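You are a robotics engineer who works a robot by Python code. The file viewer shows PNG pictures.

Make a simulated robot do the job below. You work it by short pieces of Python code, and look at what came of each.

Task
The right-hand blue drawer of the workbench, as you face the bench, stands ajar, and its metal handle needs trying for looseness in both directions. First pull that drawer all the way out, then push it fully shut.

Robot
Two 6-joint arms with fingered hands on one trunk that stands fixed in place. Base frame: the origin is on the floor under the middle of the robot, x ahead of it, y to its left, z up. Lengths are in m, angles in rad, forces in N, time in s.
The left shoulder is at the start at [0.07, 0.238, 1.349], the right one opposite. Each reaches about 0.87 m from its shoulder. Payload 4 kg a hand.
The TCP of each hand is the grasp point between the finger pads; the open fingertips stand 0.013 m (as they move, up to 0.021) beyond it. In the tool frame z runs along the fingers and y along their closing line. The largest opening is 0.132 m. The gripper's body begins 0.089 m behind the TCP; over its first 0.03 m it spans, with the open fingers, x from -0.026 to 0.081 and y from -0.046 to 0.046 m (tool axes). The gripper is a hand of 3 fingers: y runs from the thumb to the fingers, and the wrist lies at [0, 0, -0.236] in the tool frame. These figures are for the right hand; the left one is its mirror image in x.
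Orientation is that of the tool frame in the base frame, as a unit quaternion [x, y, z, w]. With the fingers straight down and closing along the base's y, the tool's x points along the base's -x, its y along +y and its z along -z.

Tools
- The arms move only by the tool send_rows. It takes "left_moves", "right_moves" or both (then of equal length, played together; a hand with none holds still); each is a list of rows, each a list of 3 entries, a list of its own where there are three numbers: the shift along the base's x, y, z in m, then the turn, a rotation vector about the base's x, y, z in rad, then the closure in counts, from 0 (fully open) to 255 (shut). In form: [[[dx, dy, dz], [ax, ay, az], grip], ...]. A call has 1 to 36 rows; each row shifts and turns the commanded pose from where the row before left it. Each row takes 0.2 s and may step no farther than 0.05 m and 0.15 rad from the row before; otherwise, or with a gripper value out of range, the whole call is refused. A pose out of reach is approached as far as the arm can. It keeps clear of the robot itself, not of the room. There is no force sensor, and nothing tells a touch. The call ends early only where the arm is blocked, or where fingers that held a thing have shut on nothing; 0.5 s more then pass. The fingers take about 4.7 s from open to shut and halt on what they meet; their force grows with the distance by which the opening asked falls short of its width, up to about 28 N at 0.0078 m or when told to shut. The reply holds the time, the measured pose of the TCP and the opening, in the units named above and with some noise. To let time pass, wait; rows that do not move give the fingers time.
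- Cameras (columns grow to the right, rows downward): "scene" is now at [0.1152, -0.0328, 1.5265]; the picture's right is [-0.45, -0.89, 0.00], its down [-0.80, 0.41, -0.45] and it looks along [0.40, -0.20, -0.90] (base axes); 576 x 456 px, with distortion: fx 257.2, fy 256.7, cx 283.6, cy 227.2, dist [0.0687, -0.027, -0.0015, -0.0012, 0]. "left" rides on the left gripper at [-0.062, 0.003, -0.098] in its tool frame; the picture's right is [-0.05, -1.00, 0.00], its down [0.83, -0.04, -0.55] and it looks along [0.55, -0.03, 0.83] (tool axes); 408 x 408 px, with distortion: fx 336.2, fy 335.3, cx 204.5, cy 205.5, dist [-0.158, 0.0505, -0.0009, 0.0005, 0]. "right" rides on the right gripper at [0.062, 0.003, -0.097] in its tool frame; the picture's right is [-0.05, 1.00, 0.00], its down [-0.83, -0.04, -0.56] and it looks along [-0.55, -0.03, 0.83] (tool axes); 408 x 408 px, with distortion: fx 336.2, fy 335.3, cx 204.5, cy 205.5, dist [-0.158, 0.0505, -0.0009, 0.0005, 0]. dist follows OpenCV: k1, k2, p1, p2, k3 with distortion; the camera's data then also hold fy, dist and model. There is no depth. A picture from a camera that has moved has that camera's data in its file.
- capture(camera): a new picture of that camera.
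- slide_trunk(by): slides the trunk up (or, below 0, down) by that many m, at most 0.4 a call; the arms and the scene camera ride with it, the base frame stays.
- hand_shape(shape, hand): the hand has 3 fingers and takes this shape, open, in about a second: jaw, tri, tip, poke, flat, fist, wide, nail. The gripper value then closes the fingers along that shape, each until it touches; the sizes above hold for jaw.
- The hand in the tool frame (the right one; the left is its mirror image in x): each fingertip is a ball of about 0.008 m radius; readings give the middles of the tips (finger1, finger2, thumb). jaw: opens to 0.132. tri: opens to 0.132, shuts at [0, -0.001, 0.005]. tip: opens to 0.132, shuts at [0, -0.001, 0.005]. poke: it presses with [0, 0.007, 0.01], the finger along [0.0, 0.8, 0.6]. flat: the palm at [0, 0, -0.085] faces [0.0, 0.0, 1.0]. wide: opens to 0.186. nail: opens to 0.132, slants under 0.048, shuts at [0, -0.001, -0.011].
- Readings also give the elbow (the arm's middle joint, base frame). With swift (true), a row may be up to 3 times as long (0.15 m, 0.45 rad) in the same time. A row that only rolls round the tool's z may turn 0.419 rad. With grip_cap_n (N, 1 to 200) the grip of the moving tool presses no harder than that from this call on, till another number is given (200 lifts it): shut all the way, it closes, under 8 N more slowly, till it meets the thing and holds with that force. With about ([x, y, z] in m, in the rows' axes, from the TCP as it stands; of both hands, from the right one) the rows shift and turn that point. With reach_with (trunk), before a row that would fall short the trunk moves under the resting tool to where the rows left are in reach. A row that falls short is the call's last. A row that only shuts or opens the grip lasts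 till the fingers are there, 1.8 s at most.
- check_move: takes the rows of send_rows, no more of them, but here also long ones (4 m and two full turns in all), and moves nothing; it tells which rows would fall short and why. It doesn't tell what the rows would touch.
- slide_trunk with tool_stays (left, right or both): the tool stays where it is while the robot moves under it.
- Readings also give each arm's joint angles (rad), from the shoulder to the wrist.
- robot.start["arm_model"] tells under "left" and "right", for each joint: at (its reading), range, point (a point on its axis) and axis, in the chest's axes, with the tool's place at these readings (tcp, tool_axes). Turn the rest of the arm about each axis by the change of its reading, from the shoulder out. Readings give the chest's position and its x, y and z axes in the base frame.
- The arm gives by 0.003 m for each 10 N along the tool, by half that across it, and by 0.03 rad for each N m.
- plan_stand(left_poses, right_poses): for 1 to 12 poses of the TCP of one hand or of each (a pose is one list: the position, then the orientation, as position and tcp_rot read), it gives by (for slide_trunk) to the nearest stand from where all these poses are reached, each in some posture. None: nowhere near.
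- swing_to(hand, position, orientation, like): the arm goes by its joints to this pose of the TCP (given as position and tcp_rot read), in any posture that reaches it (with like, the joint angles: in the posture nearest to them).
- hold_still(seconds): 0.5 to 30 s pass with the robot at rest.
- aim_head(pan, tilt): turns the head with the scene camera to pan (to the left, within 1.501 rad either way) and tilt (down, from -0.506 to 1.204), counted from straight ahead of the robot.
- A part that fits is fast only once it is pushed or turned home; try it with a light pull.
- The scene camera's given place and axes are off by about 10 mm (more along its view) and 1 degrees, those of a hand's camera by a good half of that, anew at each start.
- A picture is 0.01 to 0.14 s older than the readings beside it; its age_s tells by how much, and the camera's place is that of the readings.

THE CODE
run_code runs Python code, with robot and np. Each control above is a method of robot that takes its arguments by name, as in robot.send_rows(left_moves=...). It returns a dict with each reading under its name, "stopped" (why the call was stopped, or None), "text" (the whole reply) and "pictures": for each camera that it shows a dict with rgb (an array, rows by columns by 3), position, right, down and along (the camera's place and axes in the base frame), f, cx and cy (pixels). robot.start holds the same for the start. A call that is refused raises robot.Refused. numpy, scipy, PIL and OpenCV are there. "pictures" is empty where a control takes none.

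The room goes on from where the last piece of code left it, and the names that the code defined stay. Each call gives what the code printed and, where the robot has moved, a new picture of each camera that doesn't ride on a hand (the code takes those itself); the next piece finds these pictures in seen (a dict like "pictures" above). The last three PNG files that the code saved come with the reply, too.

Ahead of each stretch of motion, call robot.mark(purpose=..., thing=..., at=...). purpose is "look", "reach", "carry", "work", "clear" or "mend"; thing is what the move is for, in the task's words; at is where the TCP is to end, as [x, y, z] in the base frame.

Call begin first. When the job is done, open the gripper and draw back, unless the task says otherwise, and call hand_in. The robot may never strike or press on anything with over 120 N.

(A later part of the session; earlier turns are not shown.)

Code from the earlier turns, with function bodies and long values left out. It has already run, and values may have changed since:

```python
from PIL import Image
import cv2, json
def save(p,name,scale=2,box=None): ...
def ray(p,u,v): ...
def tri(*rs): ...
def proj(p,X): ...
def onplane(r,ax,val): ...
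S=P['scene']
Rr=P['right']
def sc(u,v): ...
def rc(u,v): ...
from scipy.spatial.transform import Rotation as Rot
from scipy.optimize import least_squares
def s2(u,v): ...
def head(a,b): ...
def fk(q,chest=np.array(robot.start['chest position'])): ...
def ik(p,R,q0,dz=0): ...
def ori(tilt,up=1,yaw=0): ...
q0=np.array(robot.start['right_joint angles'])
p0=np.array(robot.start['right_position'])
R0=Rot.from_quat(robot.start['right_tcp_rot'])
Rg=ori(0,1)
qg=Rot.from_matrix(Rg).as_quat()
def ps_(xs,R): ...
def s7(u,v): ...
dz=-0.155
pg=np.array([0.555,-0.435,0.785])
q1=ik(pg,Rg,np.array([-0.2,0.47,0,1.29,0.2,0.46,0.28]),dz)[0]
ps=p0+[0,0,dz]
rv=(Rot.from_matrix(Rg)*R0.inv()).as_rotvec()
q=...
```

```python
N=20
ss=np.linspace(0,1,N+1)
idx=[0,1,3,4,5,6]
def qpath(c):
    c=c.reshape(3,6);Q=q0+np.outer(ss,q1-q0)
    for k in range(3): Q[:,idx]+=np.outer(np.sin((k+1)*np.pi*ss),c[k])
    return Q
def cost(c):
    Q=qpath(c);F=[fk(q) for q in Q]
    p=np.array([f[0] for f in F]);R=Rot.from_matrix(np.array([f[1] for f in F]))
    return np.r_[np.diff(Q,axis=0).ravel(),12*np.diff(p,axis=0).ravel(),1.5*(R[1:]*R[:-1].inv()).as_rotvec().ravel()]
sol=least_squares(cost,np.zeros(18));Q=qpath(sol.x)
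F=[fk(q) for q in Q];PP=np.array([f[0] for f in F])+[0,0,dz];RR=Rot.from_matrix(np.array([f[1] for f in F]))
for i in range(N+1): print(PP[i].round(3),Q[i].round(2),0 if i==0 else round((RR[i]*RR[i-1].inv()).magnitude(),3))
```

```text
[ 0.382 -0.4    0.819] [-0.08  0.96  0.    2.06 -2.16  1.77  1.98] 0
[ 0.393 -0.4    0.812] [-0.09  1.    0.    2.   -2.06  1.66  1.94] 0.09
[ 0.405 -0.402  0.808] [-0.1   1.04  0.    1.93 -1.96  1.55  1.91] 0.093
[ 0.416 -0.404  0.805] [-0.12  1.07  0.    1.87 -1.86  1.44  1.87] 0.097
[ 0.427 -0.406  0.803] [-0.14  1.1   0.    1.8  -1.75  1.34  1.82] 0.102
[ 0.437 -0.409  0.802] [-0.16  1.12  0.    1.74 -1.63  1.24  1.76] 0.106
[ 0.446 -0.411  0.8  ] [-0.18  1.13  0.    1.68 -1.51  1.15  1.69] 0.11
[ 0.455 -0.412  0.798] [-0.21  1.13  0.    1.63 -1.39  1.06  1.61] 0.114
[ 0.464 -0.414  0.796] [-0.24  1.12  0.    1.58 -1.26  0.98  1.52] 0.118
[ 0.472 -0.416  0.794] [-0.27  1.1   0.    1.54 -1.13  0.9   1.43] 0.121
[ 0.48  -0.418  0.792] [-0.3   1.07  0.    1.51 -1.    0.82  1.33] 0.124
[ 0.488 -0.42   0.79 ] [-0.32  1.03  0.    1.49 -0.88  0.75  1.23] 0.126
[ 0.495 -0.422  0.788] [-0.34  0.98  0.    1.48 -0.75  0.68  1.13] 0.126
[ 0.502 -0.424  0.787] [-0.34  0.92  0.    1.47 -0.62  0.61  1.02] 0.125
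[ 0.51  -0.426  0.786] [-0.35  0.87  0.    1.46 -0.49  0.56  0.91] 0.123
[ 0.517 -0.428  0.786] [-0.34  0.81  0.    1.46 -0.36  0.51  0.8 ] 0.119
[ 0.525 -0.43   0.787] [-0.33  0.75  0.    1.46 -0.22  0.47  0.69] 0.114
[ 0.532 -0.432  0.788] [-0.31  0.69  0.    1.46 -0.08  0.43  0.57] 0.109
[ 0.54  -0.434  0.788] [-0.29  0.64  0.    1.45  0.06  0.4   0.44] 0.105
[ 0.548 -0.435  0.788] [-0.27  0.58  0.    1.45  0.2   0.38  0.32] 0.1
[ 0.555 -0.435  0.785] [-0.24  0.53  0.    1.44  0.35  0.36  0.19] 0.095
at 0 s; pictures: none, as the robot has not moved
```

```python
robot.mark(purpose="reach",thing="metal handle of the right-hand blue drawer",at=[0.625,-0.435,0.785])
r=robot.slide_trunk(by=dz);print(r['text'])
P1=robot.capture(camera='right')['pictures']['right'];S1=robot.capture(camera='scene')['pictures']['scene']
pa=np.array(r['right_position']);Ra=Rot.from_quat(r['right_tcp_rot'])
PPc=PP+np.outer(1-ss,pa-PP[0]);e0=(Ra*RR[0].inv()).as_rotvec();RRc=Rot.from_rotvec(np.outer(1-ss,e0))*RR
rows=[[(PPc[i]-PPc[i-1]).tolist(),(RRc[i]*RRc[i-1].inv()).as_rotvec().tolist(),int(round(150*ss[i]))] for i in range(1,N+1)]
c=robot.check_move(right_moves=rows+[[[0.07,0,0],[0,0,0],150]]+[[[-0.1,0,0],[0,0,0],150]]*2+[[[-0.04,0,0],[0,0,0],150]]*3+[[[0.11,0,0],[0,0,0],150]]*4);print(c['text'])
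save(P1,'r.png')
```

```text
time_s: 2.4
left_position: [0.544, 0.237, 0.7301]
left_tcp_rot: [0.0, 1.0, 0.002, 0.0]
left_gripper_width: 0.1317
left_shape: jaw
left_fingertips: [[-0.0124, 0.0741, 0.0045], [0.0122, 0.0738, 0.0051], [0.0001, -0.075, 0.0041]]
left_joint angles: [0.429, 0.0, 0.0, 1.407, 0.0, -1.834, 1.571]
left_elbow: [0.2287, 0.2384, 0.9132]
right_position: [0.3842, -0.4013, 0.8177]
right_tcp_rot: [0.0, 1.0, 0.001, -0.001]
right_gripper_width: 0.1318
right_shape: jaw
right_fingertips: [[0.0119, 0.0748, 0.0045], [-0.0126, 0.0737, 0.0047], [0.0004, -0.0751, 0.0036]]
right_joint angles: [-0.08, 0.956, 0.0, 2.061, -2.159, 1.772, 1.974]
right_elbow: [0.0852, -0.4994, 1.01]
trunk travel left (down, up): [-0.639, 0.301]
chest position: [0.0034, -0.0006, 1.1928]
chest axes: [[1.0, 0.0, -0.002], [0.0, 1.0, 0.0008], [0.002, -0.0008, 1.0]]
head pan, tilt: [-0.469, 1.107]
every row is in reach
right fingertips at the last pose, as now bent (base frame): [[0.749, -0.421, 0.858], [0.748, -0.445, 0.858], [0.747, -0.433, 0.709]]
at 2 s; pictures: scene, r.png
```

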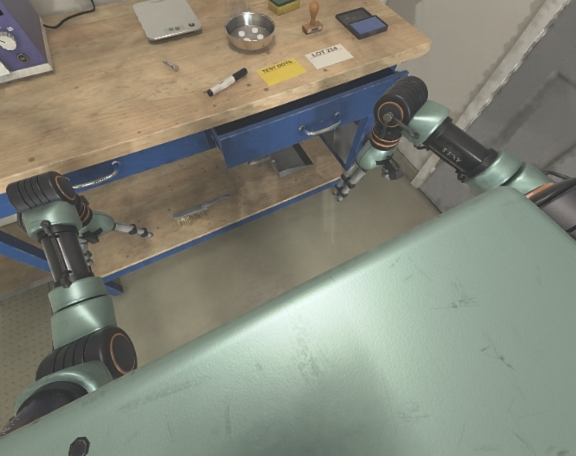

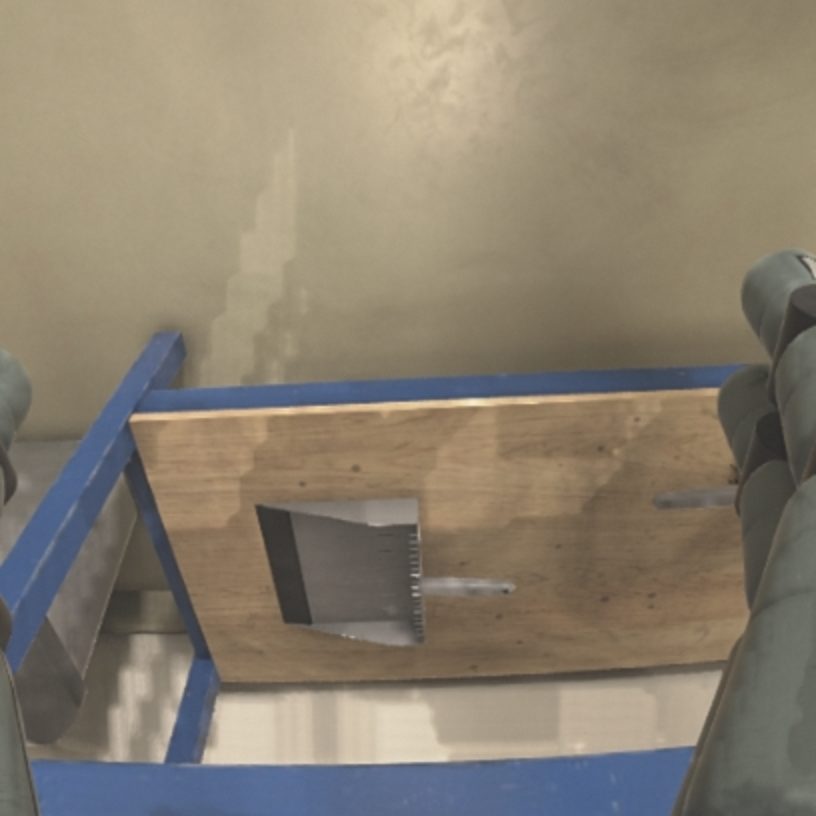

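```python
def xz(a,b):
    (o1,d1),(o2,d2)=a,b
    t=np.linalg.solve(np.stack([d1[[0,2]],-d2[[0,2]]],1),(o2-o1)[[0,2]]);return o1+t[0]*d1,o2+t[1]*d2
e=xz(rc(372,551),ray(P1,385/2-.5,763/2-.5));print('drawer bottom edge',e)
assert e[0][0]>0.645
r=robot.send_rows(right_moves=rows);print(r['text'])
P2=robot.capture(camera='right')['pictures']['right'];save(P2,'r.png',2.5)
print({k:v for k,v in P2.items() if k!='rgb'})
```

```text
drawer bottom edge (array([ 0.6468, -0.4399,  0.7445]), array([ 0.6468, -0.4276,  0.7445]))
time_s: 7.6
left_position: [0.5441, 0.2366, 0.7301]
left_tcp_rot: [0.0, 1.0, 0.002, -0.001]
left_gripper_width: 0.1317
left_shape: jaw
left_fingertips: [[-0.0124, 0.0741, 0.0045], [0.0122, 0.0738, 0.0051], [0.0001, -0.075, 0.0041]]
left_joint angles: [0.429, 0.0, 0.0, 1.403, -0.002, -1.833, 1.571]
left_elbow: [0.232, 0.2385, 0.9165]
right_position: [0.5523, -0.4327, 0.7836]
right_tcp_rot: [0.501, 0.5, 0.5, 0.498]
right_gripper_width: 0.0539
right_shape: jaw
right_fingertips: [[0.0118, 0.0352, 0.0056], [-0.0119, 0.0357, 0.0049], [0.0003, -0.0359, 0.0043]]
right_joint angles: [-0.253, 0.531, 0.0, 1.456, 0.363, 0.356, 0.175]
right_elbow: [0.0321, -0.4012, 0.9181]
right joints allow a turn about the tool's z of: [2.793, -3.142]
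trunk travel left (down, up): [-0.639, 0.301]
chest position: [0.0033, -0.0005, 1.1927]
chest axes: [[1.0, 0.0, -0.0019], [0.0, 1.0, 0.0007], [0.0019, -0.0007, 1.0]]
head pan, tilt: [-0.469, 1.107]
{'position': array([ 0.4564, -0.3716,  0.7892]), 'right': array([ 0.0033, -0.0562,  0.9984]), 'down': array([-0.5529, -0.8321, -0.045 ]), 'along': array([ 0.8333, -0.5518, -0.0337]), 'f': 336.2, 'cx': 204.5, 'cy': 205.5, 'fy': 335.3, 'dist': array([-0.158 ,  0.0505, -0.0009,  0.0005,  0.    ]), 'model': 'radial', 'age_s': 0.045}
at 8 s; pictures: scene, r.png
```

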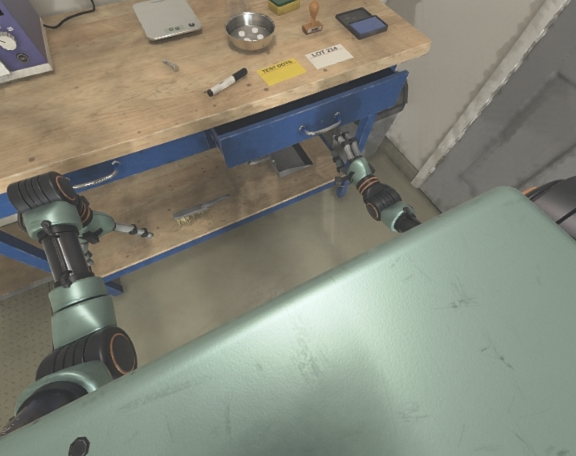

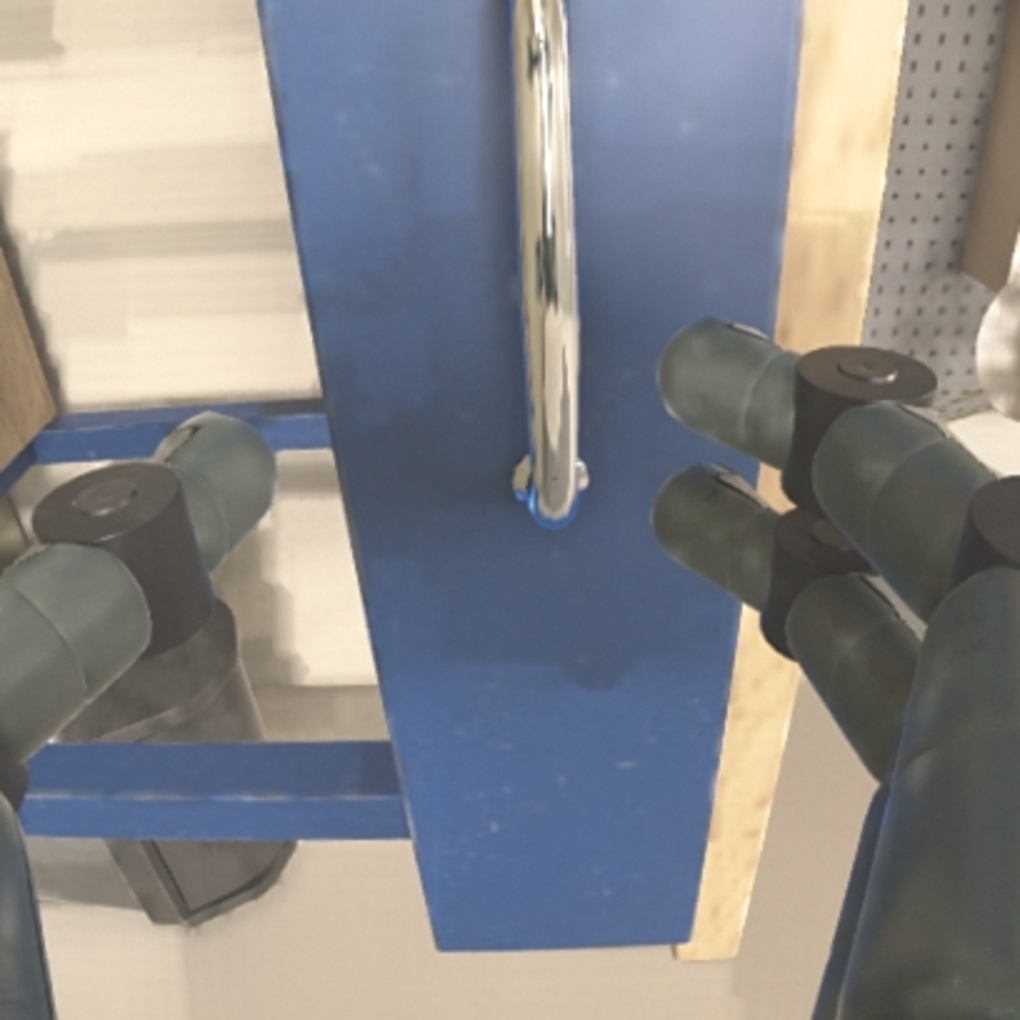

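```python
def r2(u,v): return ray(P2,u/2.5-.5,v/2.5-.5)
def r6(u,v): return ray(Rr,110+u/6-.5,260+v/6-.5)
f,e=tri(r2(551,479),r6(151,303));print('right foot',f,e)
print('left foot',onplane(r6(770,285),2,f[2]),'bar mid',onplane(r6(455,157),2,f[2]))
for v,u in ((50,542),(200,547),(350,552)): print(onplane(r2(u,v),0,0.612))
print('edges',onplane(r2(296,250),0,f[0]),onplane(r2(783,250),0,f[0]))
Rt=Rot.from_quat(r['right_tcp_rot']);tips=Rt.apply(r['right_fingertips'])+r['right_position']
px=(proj(P2,tips)+.5)*2.5;print(px)
im=np.array(Image.open('r.png'))
for t,(u,v) in zip(tips,px): cv2.circle(im,(int(u),int(v)),int(2.5*336*0.008/np.linalg.norm(t-P2['position'])),(255,0,0),1)
Image.fromarray(im).save('r.png')
S2=seen['scene'];save(S2,'s.png',8,(280,95,400,185))
im=np.array(Image.open('s.png'))
for u,v in (proj(S2,np.vstack([tips,f]))+.5-[280,95])*8: cv2.circle(im,(int(u),int(v)),5,(255,0,0),1)
Image.fromarray(im).save('s.png')
```

```text
right foot [ 0.6641 -0.5018  0.7914] [np.float64(0.004094201511015372), np.float64(0.004094201511015363)]
left foot [ 0.6605 -0.3728  0.7914] bar mid [ 0.6175 -0.4355  0.7914]
[ 0.612  -0.381   0.7931]
[ 0.612  -0.4065  0.793 ]
[ 0.612  -0.4359  0.7929]
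edges [ 0.6641 -0.4264  0.7311] [ 0.6641 -0.4328  0.8531]
[[756.2345 392.9751]
 [744.2951 539.6229]
 [248.9041 494.1814]]
at 8 s; pictures: r.png, s.png
```

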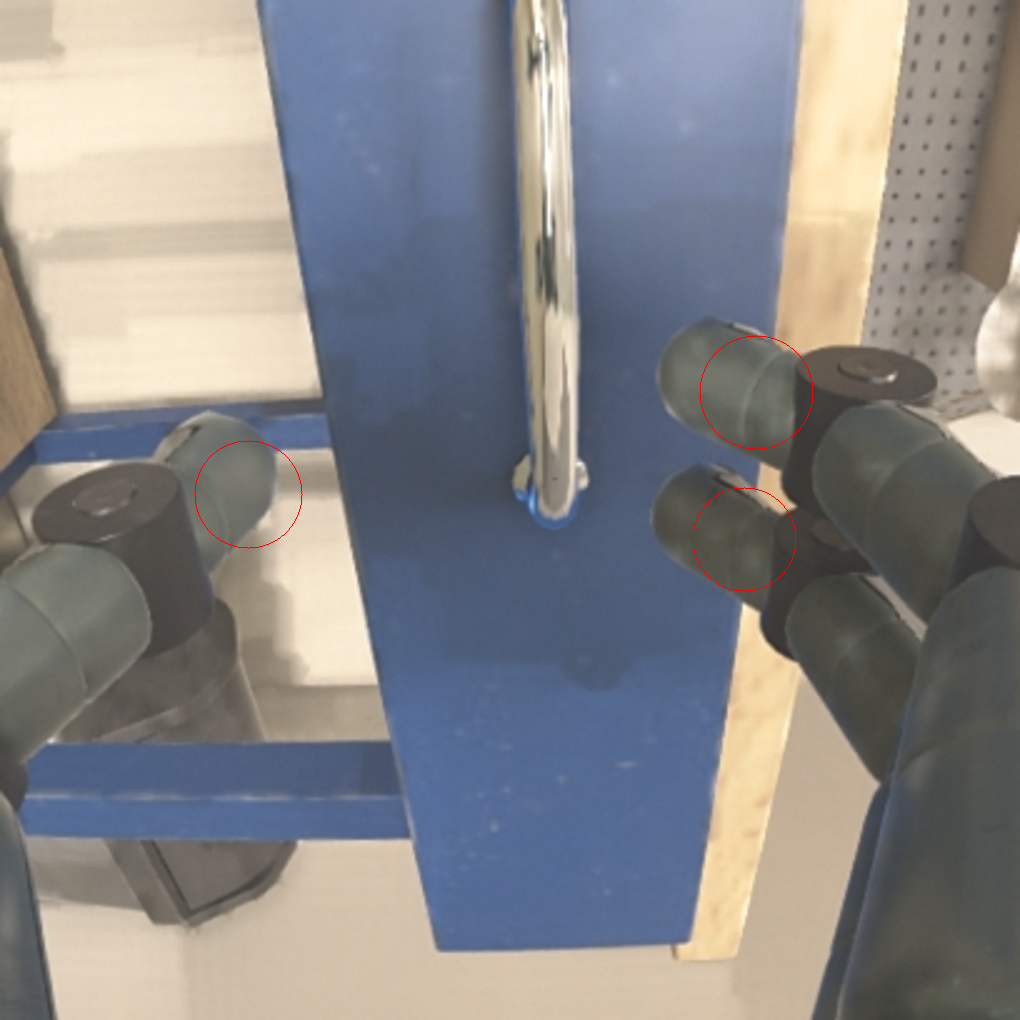

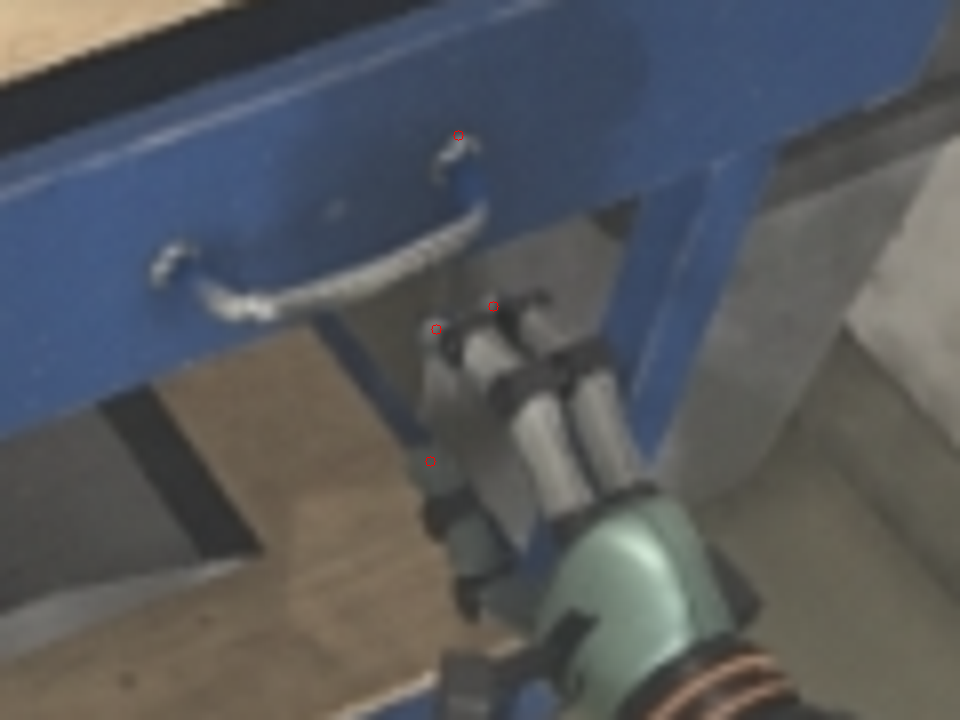

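```python
rd2=r
cur=np.array(r['right_position']);tg=np.array([0.606,-0.435,0.798]);d=tg-cur
w=np.array([0.15,0.3,0.3,0.17,0.08]);wz=np.array([0.3,0.4,0.3,0,0])
rows=[[[d[0]*a,d[1]*b,d[2]*b],[0,0,0],g] for a,b,g in zip(w,wz,(156,163,170,177,182))]
r=robot.send_rows(right_moves=rows);print(r['text']);rd3=r
P3=robot.capture(camera='right')['pictures']['right'];save(P3,'r.png',2.5)
S3=robot.capture(camera='scene')['pictures']['scene'];save(S3,'s.png',8,(280,95,400,185))
```

```text
time_s: 9.0
left_position: [0.5442, 0.2366, 0.7301]
left_tcp_rot: [0.0, 1.0, 0.002, -0.001]
left_gripper_width: 0.1317
left_shape: jaw
left_fingertips: [[-0.0124, 0.0741, 0.0045], [0.0122, 0.0738, 0.0051], [0.0001, -0.075, 0.0041]]
left_joint angles: [0.428, 0.0, 0.0, 1.405, -0.002, -1.833, 1.571]
left_elbow: [0.2316, 0.2375, 0.9161]
right_position: [0.6071, -0.4345, 0.7977]
right_tcp_rot: [0.5, 0.5, 0.5, 0.499]
right_gripper_width: 0.0375
right_shape: jaw
right_fingertips: [[0.0129, 0.0259, 0.0045], [-0.0116, 0.0274, 0.005], [0.0002, -0.0282, 0.0052]]
right_joint angles: [-0.086, 0.494, 0.0, 1.358, 0.136, 0.291, 0.363]
right_elbow: [0.0744, -0.3896, 0.9076]
right joints allow a turn about the tool's z of: [2.618, -3.316]
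trunk travel left (down, up): [-0.639, 0.301]
chest position: [0.0037, -0.0005, 1.1927]
chest axes: [[1.0, 0.0, -0.0022], [0.0, 1.0, 0.0006], [0.0022, -0.0006, 1.0]]
head pan, tilt: [-0.469, 1.107]
at 9 s; pictures: scene, r.png, s.png
```

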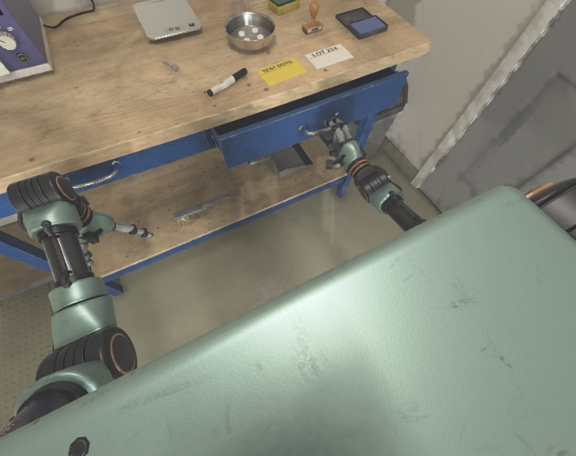

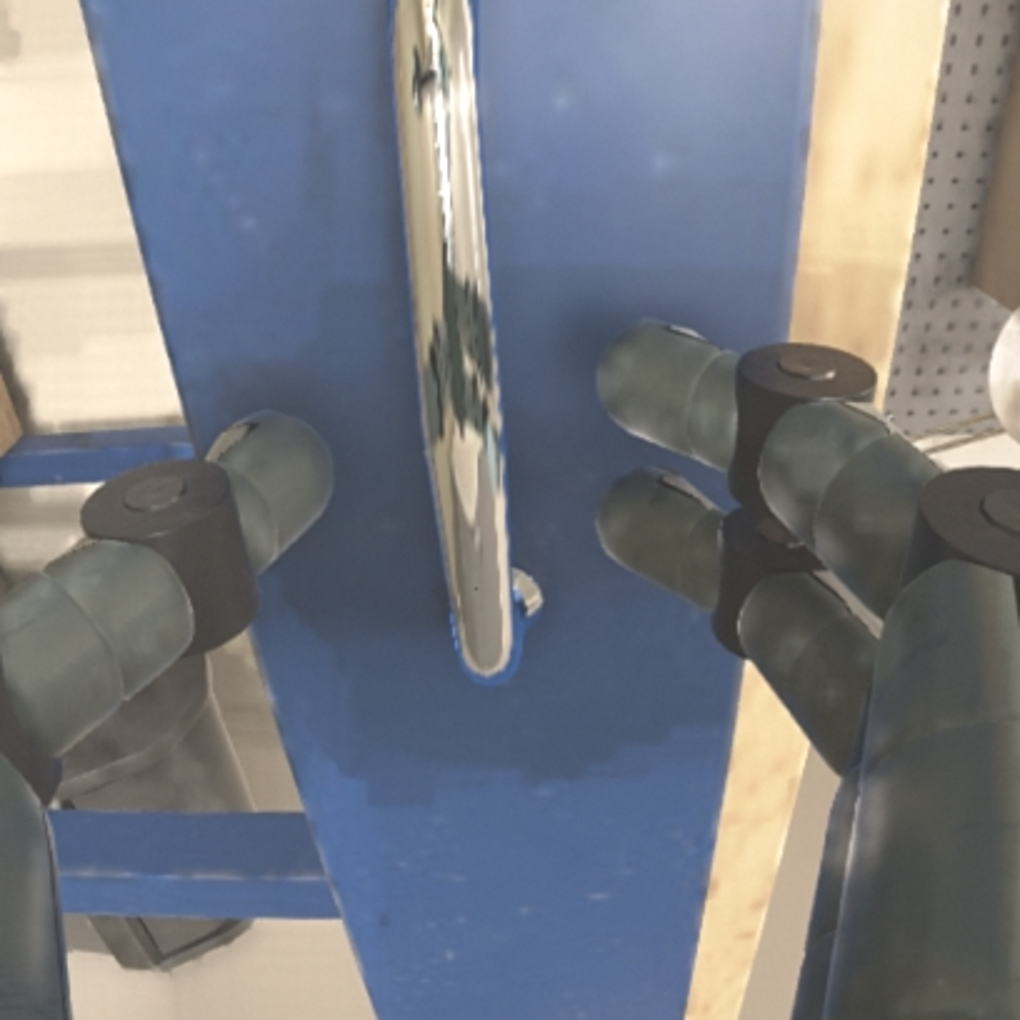

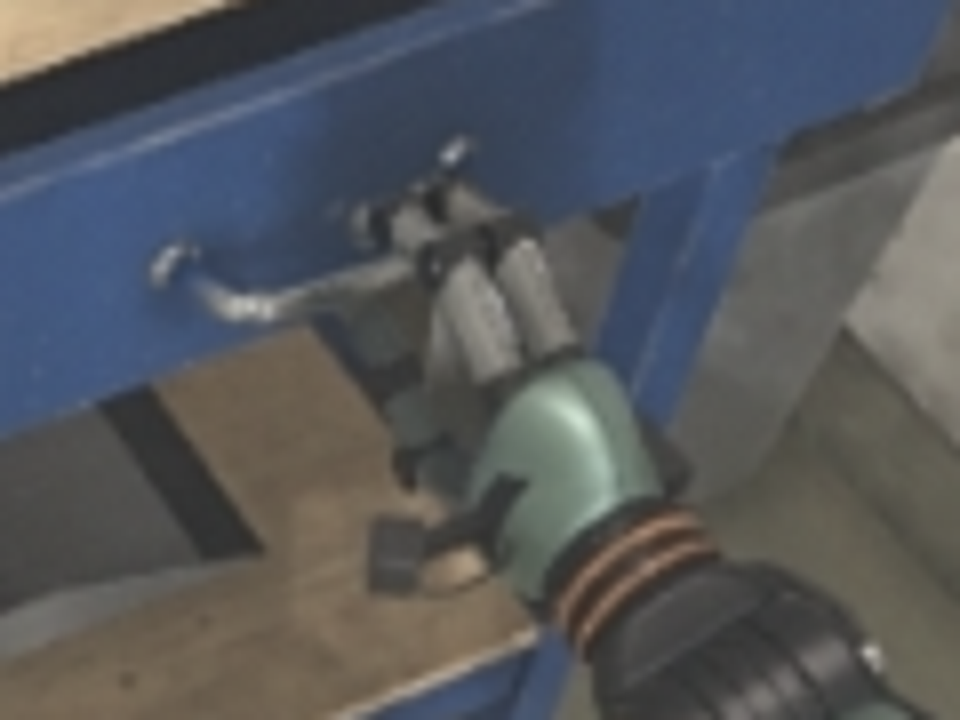

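```python
def r3(u,v): return ray(P3,u/2.5-.5,v/2.5-.5)
print('foot',tri(r2(551,479),r3(497,593)))
print('speck',tri(r2(687,127),r3(660,161)),tri(r2(613,82),r3(562,100)),tri(r2(375,170),r3(248,221)))
print('far end of the bar',tri(r2(553,531),r3(488,686)))
# bundle adjustment with mount errors
def corr(p,e):
    A=np.stack([p['right'],p['down'],p['along']],1);q=dict(p);B=A@Rot.from_rotvec(e[3:]).as_matrix()
    q['position']=p['position']+A@e[:3];q['right'],q['down'],q['along']=B.T;return q
def tipsof(r): return Rot.from_quat(r['right_tcp_rot']).apply(r['right_fingertips'])+r['right_position']
U=lambda u,v,s,o=(0,0):np.array([o[0]+u/s-.5,o[1]+v/s-.5])
tipobs=[(P2,tipsof(rd2),[(713,374),(703,515),(222,468)]),(P3,tipsof(rd3),[(654,377),(648,519),(278,465)])]
# points: 0 right foot,1 left foot,2..4 specks, 5 spot between feet
obs=[(P2,0,0,U(551,479,2.5)),(P3,0,0,U(497,593,2.5)),(Rr,0,0,U(151,303,6,(110,260))),(Rr,0,1,U(770,285,6,(110,260))),
(S,1,0,U(582,178,12,(280,135))),(S,1,1,U(220,322,12,(280,135))),(S2,1,0,U(457,160,8,(280,95))),(S2,1,1,U(175,266,8,(280,95))),
(P2,0,2,U(687,127,2.5)),(P3,0,2,U(660,161,2.5)),(P2,0,3,U(613,82,2.5)),(P3,0,3,U(562,100,2.5)),(P2,0,4,U(375,170,2.5)),(P3,0,4,U(248,221,2.5)),
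(Rr,0,2,U(586,428,6,(110,260))),(Rr,0,3,U(638,356,6,(110,260))),
(Rr,0,5,U(405,282,6,(110,260))),(S,1,5,U(430,252,12,(280,135))),(S2,1,5,U(335,209,8,(280,95)))]
def res(x):
    E=[x[:6],x[6:12]];X=x[12:].reshape(-1,3);o=[E[0]/np.r_[[.005]*3,[.01]*3],E[1]/np.r_[[.01]*3,[.017]*3]]
    for p,c,i,uv in obs:o.append((proj(corr(p,E[c]),X[i])[0]-uv)/(1.0 if c==0 else .6))
    for p,t,uv in tipobs:o.append((proj(corr(p,E[0]),t)-(np.array(uv)/2.5-.5)).ravel()/1.5)
    return np.concatenate(o)
x0=np.r_[np.zeros(12),np.tile([0.664,-0.43,0.795],6)]
s=least_squares(res,x0);Eh=s.x[:6];Es=s.x[6:12];X=s.x[12:].reshape(-1,3);print(Eh,Es,'\n',X,np.abs(s.fun).max())
zb=X[:2,2].mean()
print('bar mid hand',onplane(ray(corr(Rr,Eh),*U(455,157,6,(110,260))),2,zb))
print('bar mid scene',onplane(ray(corr(S2,Es),*U(365,277,8,(280,95))),2,zb))
print('left handle',onplane(ray(corr(S,Es),*U(240,442,7,(90,150))),2,zb))
```

```text
foot (array([ 0.6621, -0.496 ,  0.7924]), [np.float64(0.00015241658337052487), np.float64(0.0001524165833704482)])
speck (array([ 0.6651, -0.4023,  0.8274]), [np.float64(0.000446932250333734), np.float64(0.0004469322503339169)]) (array([ 0.6624, -0.3912,  0.81  ]), [np.float64(0.0005089986443709916), np.float64(0.0005089986443709545)]) (array([ 0.6544, -0.4063,  0.7551]), [np.float64(0.00045737675296446574), np.float64(0.0004573767529643653)])
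far end of the bar (array([ 0.6234, -0.4873,  0.7919]), [np.float64(7.129994754835127e-05), np.float64(7.129994754842486e-05)])
[ 0.004   0.0041 -0.0032  0.0084  0.0094 -0.0118] [-0.0026 -0.0017 -0.0064 -0.0011  0.007  -0.0124] 
 [[ 0.6545 -0.4937  0.7985]
 [ 0.6507 -0.3643  0.8013]
 [ 0.656  -0.4015  0.8313]
 [ 0.6556 -0.3911  0.8143]
 [ 0.6482 -0.407   0.7602]
 [ 0.6551 -0.4398  0.7939]] 1.7507386599669985
bar mid hand [ 0.6112 -0.426   0.7999]
bar mid scene [ 0.6138 -0.428   0.7999]
left handle [0.706  0.2319 0.7999]
at 9 s; pictures: none, as the robot has not moved
```

```python
robot.mark(purpose="reach",thing="metal handle of the right-hand blue drawer",at=[0.613,-0.430,0.798])
rows=[[[0.003,0.0025,0.0003],[0,0,0],193],[[0.003,0.002,0.0002],[0,0,0],204],[[0,0,0],[0,0,0],255]]
r=robot.send_rows(right_moves=rows);rd4=r
def show(r):
    print('t',r['time_s'],'stopped',r['stopped'],'pos',r['right_position'],'rot',r['right_tcp_rot'],'w',r['right_gripper_width'],'tips',r['right_fingertips'],'q',r['right_joint angles'],'chest',r['chest position'])
print(r['text'])
P4=robot.capture(camera='right')['pictures']['right'];save(P4,'r.png',2.5)
S4=robot.capture(camera='scene')['pictures']['scene'];save(S4,'s.png',8,(280,95,400,185))
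```

```text
time_s: 11.3
left_position: [0.5446, 0.2366, 0.7299]
left_tcp_rot: [0.0, 1.0, 0.002, -0.001]
left_gripper_width: 0.1317
left_shape: jaw
left_fingertips: [[-0.0124, 0.0741, 0.0045], [0.0122, 0.0738, 0.0051], [0.0001, -0.075, 0.0041]]
left_joint angles: [0.428, 0.0, 0.0, 1.407, -0.002, -1.834, 1.571]
left_elbow: [0.2316, 0.2375, 0.9161]
right_position: [0.6152, -0.4306, 0.7982]
right_tcp_rot: [0.5, 0.5, 0.5, 0.499]
right_gripper_width: 0.0082
right_shape: jaw
right_fingertips: [[0.012, 0.0091, 0.0039], [-0.0119, 0.0089, 0.0039], [0.0005, -0.0109, 0.0027]]
right_joint angles: [-0.066, 0.48, 0.0, 1.349, 0.105, 0.283, 0.38]
right_elbow: [0.0808, -0.3863, 0.9069]
right joints allow a turn about the tool's z of: [2.618, -3.316]
trunk travel left (down, up): [-0.639, 0.301]
chest position: [0.0033, -0.0009, 1.1933]
chest axes: [[1.0, 0.0002, -0.003], [-0.0002, 1.0, 0.0008], [0.003, -0.0008, 1.0]]
head pan, tilt: [-0.469, 1.107]
at 11 s; pictures: scene, r.png, s.png
```

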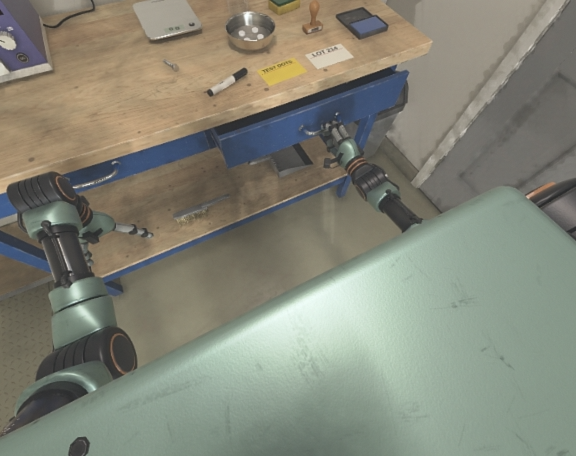

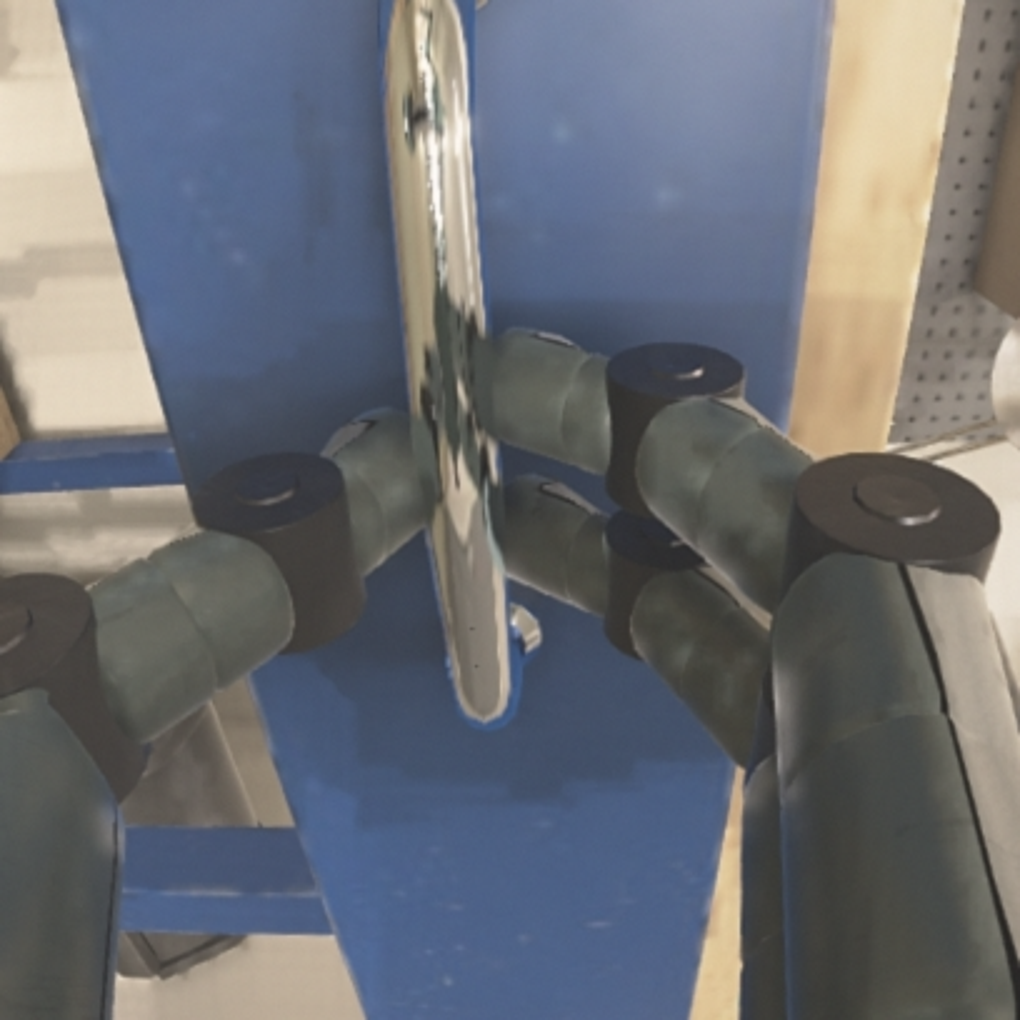

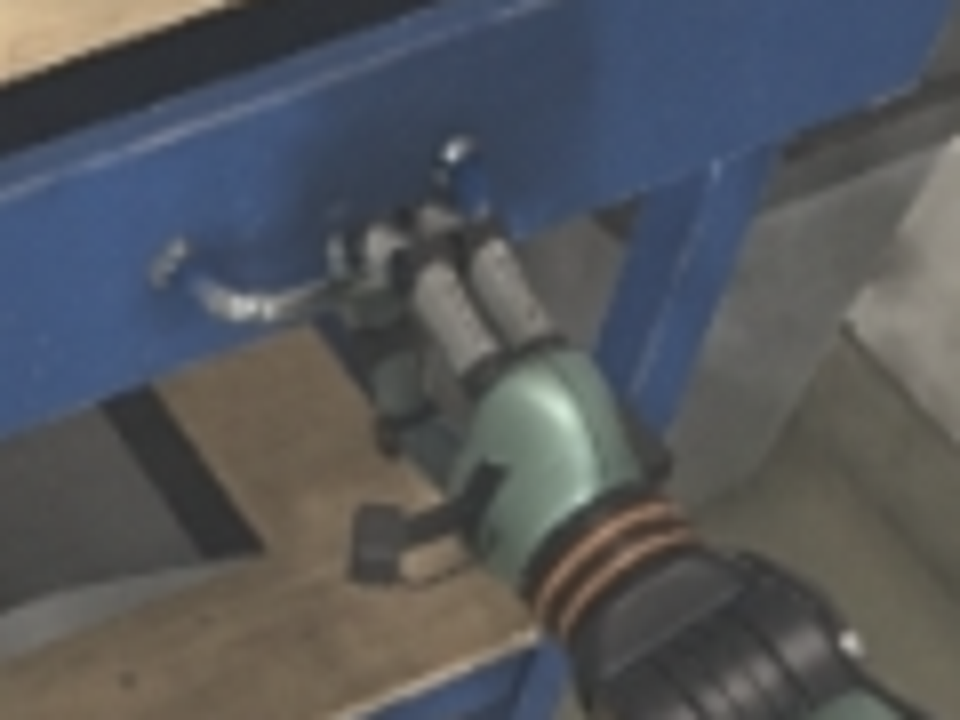

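```python
robot.mark(purpose="work",thing="right-hand blue drawer: pull it all the way out by its metal handle",at=[0.40,-0.430,0.798])
steps=[0.004,0.008,0.012,0.014,0.014,0.014,0.012,0.010,0.007]
r=robot.send_rows(right_moves=[[[-s,0,0],[0,0,0],255] for s in steps]);cx=0.6147-sum(steps)
show(r);print('cmd',cx)
P5=robot.capture(camera='right')['pictures']['right'];save(P5,'r.png',2.5)
S5=robot.capture(camera='scene')['pictures']['scene'];save(S5,'s.png',4,(190,40,470,260))
```

```text
t 13.5 stopped None pos [0.5196, -0.4315, 0.7997] rot [0.501, 0.501, 0.5, 0.498] w 0.0082 tips [[0.012, 0.0091, 0.0039], [-0.0119, 0.0089, 0.0039], [0.0005, -0.0109, 0.0027]] q [-0.396, 0.602, 0.0, 1.6, 0.639, 0.37, -0.042] chest [0.0021, -0.0003, 1.1938]
cmd 0.5197
at 14 s; pictures: scene, r.png, s.png
```

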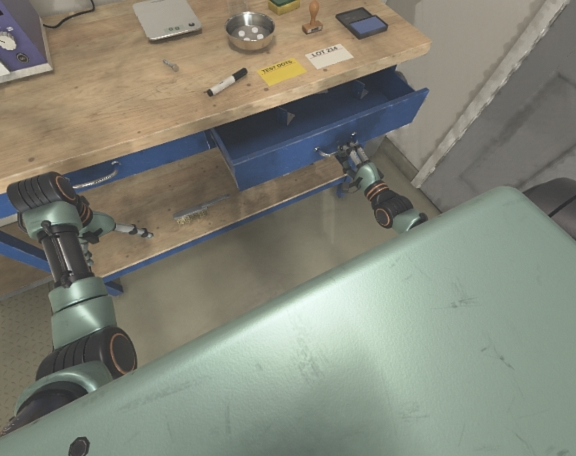

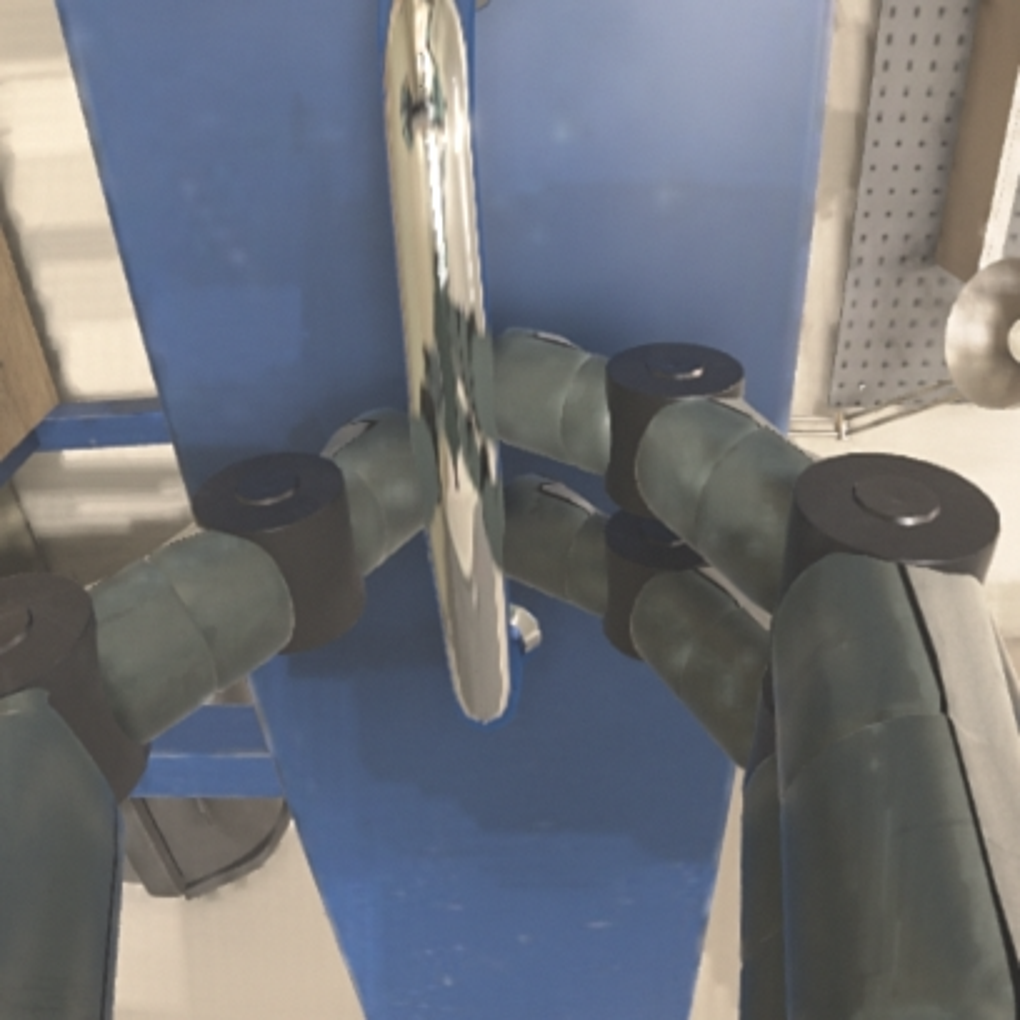

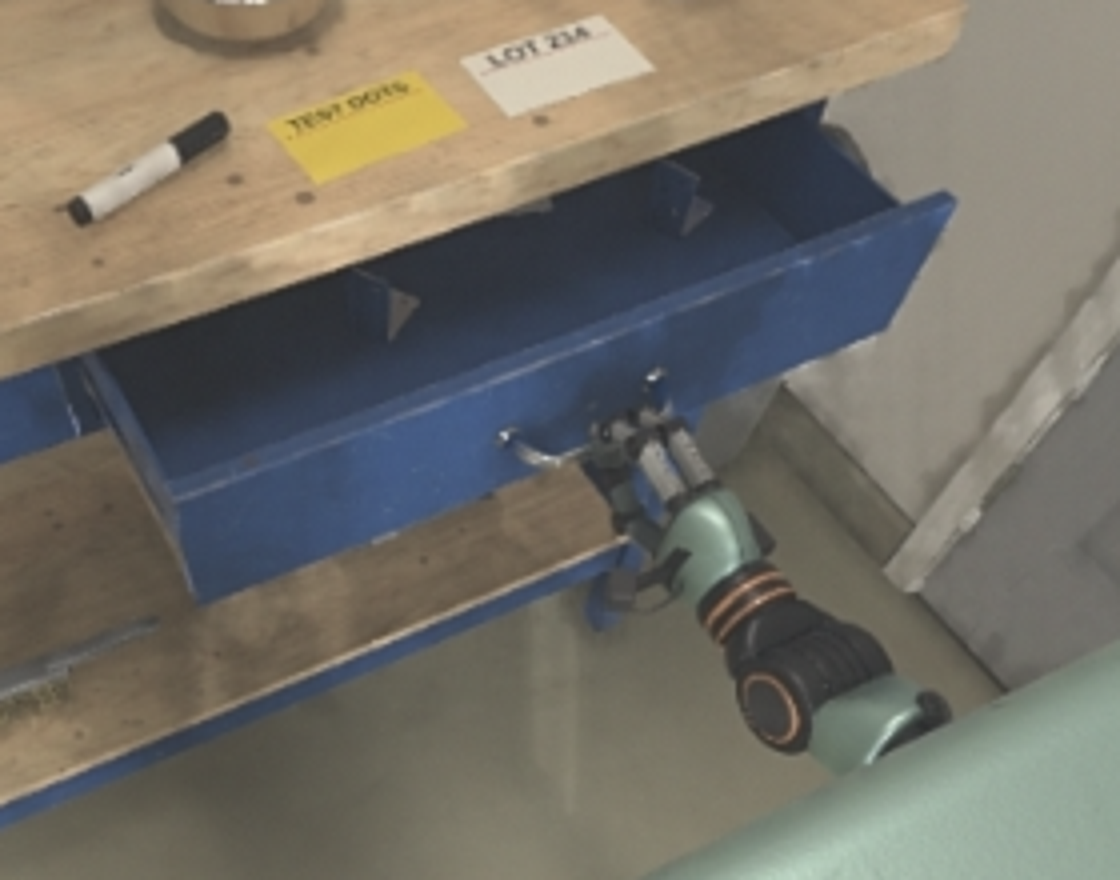

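```python
def foot(p):
    g=cv2.cvtColor(p['rgb'],cv2.COLOR_RGB2GRAY);t=cv2.cvtColor(P5['rgb'],cv2.COLOR_RGB2GRAY)[232:300,170:226]
    m=cv2.matchTemplate(g[190:340,150:246],t,cv2.TM_CCOEFF_NORMED);_,v,_,l=cv2.minMaxLoc(m);return l[0]-20,l[1]-42,round(v,2)
log=[]
for i in range(12):
    r=robot.send_rows(right_moves=[[[-0.008,0,0],[0,0,0],255]]*2);cx-=0.016
    lag=r['right_position'][0]-cx
    log.append((r['time_s'],round(cx,4),r['right_position'],round(lag,4),r['right_gripper_width'],r['right_fingertips'][0],r['chest position'],r['stopped']))
    if lag>0.003 or r['stopped'] or abs(r['right_gripper_width']-0.0082)>0.0015: break
for l in log: print(l)
P6=robot.capture(camera='right')['pictures']['right'];save(P6,'r.png',2.5);print(foot(P6))
S6=robot.capture(camera='scene')['pictures']['scene'];save(S6,'s.png',4,(190,40,490,290))
```

```text
(14.4, 0.5037, [0.5041, -0.4308, 0.7988], 0.0004, 0.0082, [0.012, 0.0091, 0.0039], [0.0021, -0.0002, 1.1938], None)
(15.3, 0.4877, [0.4879, -0.4319, 0.799], 0.0002, 0.0082, [0.012, 0.0091, 0.0039], [0.0021, -0.0004, 1.1938], None)
(16.0, 0.4717, [0.4715, -0.4309, 0.7991], -0.0002, 0.0082, [0.012, 0.0091, 0.0039], [0.0017, -0.0005, 1.1938], None)
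(16.7, 0.4557, [0.4558, -0.4307, 0.7985], 0.0001, 0.0082, [0.012, 0.0091, 0.0039], [0.0019, -0.0003, 1.1938], None)
(17.5, 0.4397, [0.4399, -0.4314, 0.7992], 0.0002, 0.0082, [0.012, 0.0091, 0.0039], [0.0025, -0.0001, 1.1939], None)
(18.3, 0.4237, [0.4235, -0.4315, 0.7986], -0.0002, 0.0082, [0.012, 0.0091, 0.0039], [0.0029, -0.0002, 1.1939], None)
(19.1, 0.4077, [0.4073, -0.4317, 0.7991], -0.0004, 0.0082, [0.012, 0.0091, 0.0039], [0.0024, -0.0002, 1.1939], None)
(19.8, 0.3917, [0.3916, -0.4299, 0.7995], -0.0001, 0.0081, [0.012, 0.0091, 0.0039], [0.0024, -0.0003, 1.1939], None)
(20.6, 0.3757, [0.3748, -0.4311, 0.8004], -0.0009, 0.0081, [0.012, 0.0091, 0.0039], [0.0027, -0.0003, 1.1939], None)
(21.3, 0.3597, [0.3594, -0.4313, 0.799], -0.0003, 0.0081, [0.012, 0.0091, 0.0039], [0.0023, -0.0002, 1.1939], None)
(22.0, 0.3437, [0.3441, -0.43, 0.799], 0.0004, 0.0079, [0.012, 0.0091, 0.0039], [0.0024, -0.0002, 1.1939], None)
(22.8, 0.3277, [0.3269, -0.4325, 0.7993], -0.0008, 0.0078, [0.012, 0.0091, 0.0039], [0.0023, -0.0004, 1.194], None)
(-1, 1, 0.87)
at 23 s; pictures: scene, r.png, s.png
```

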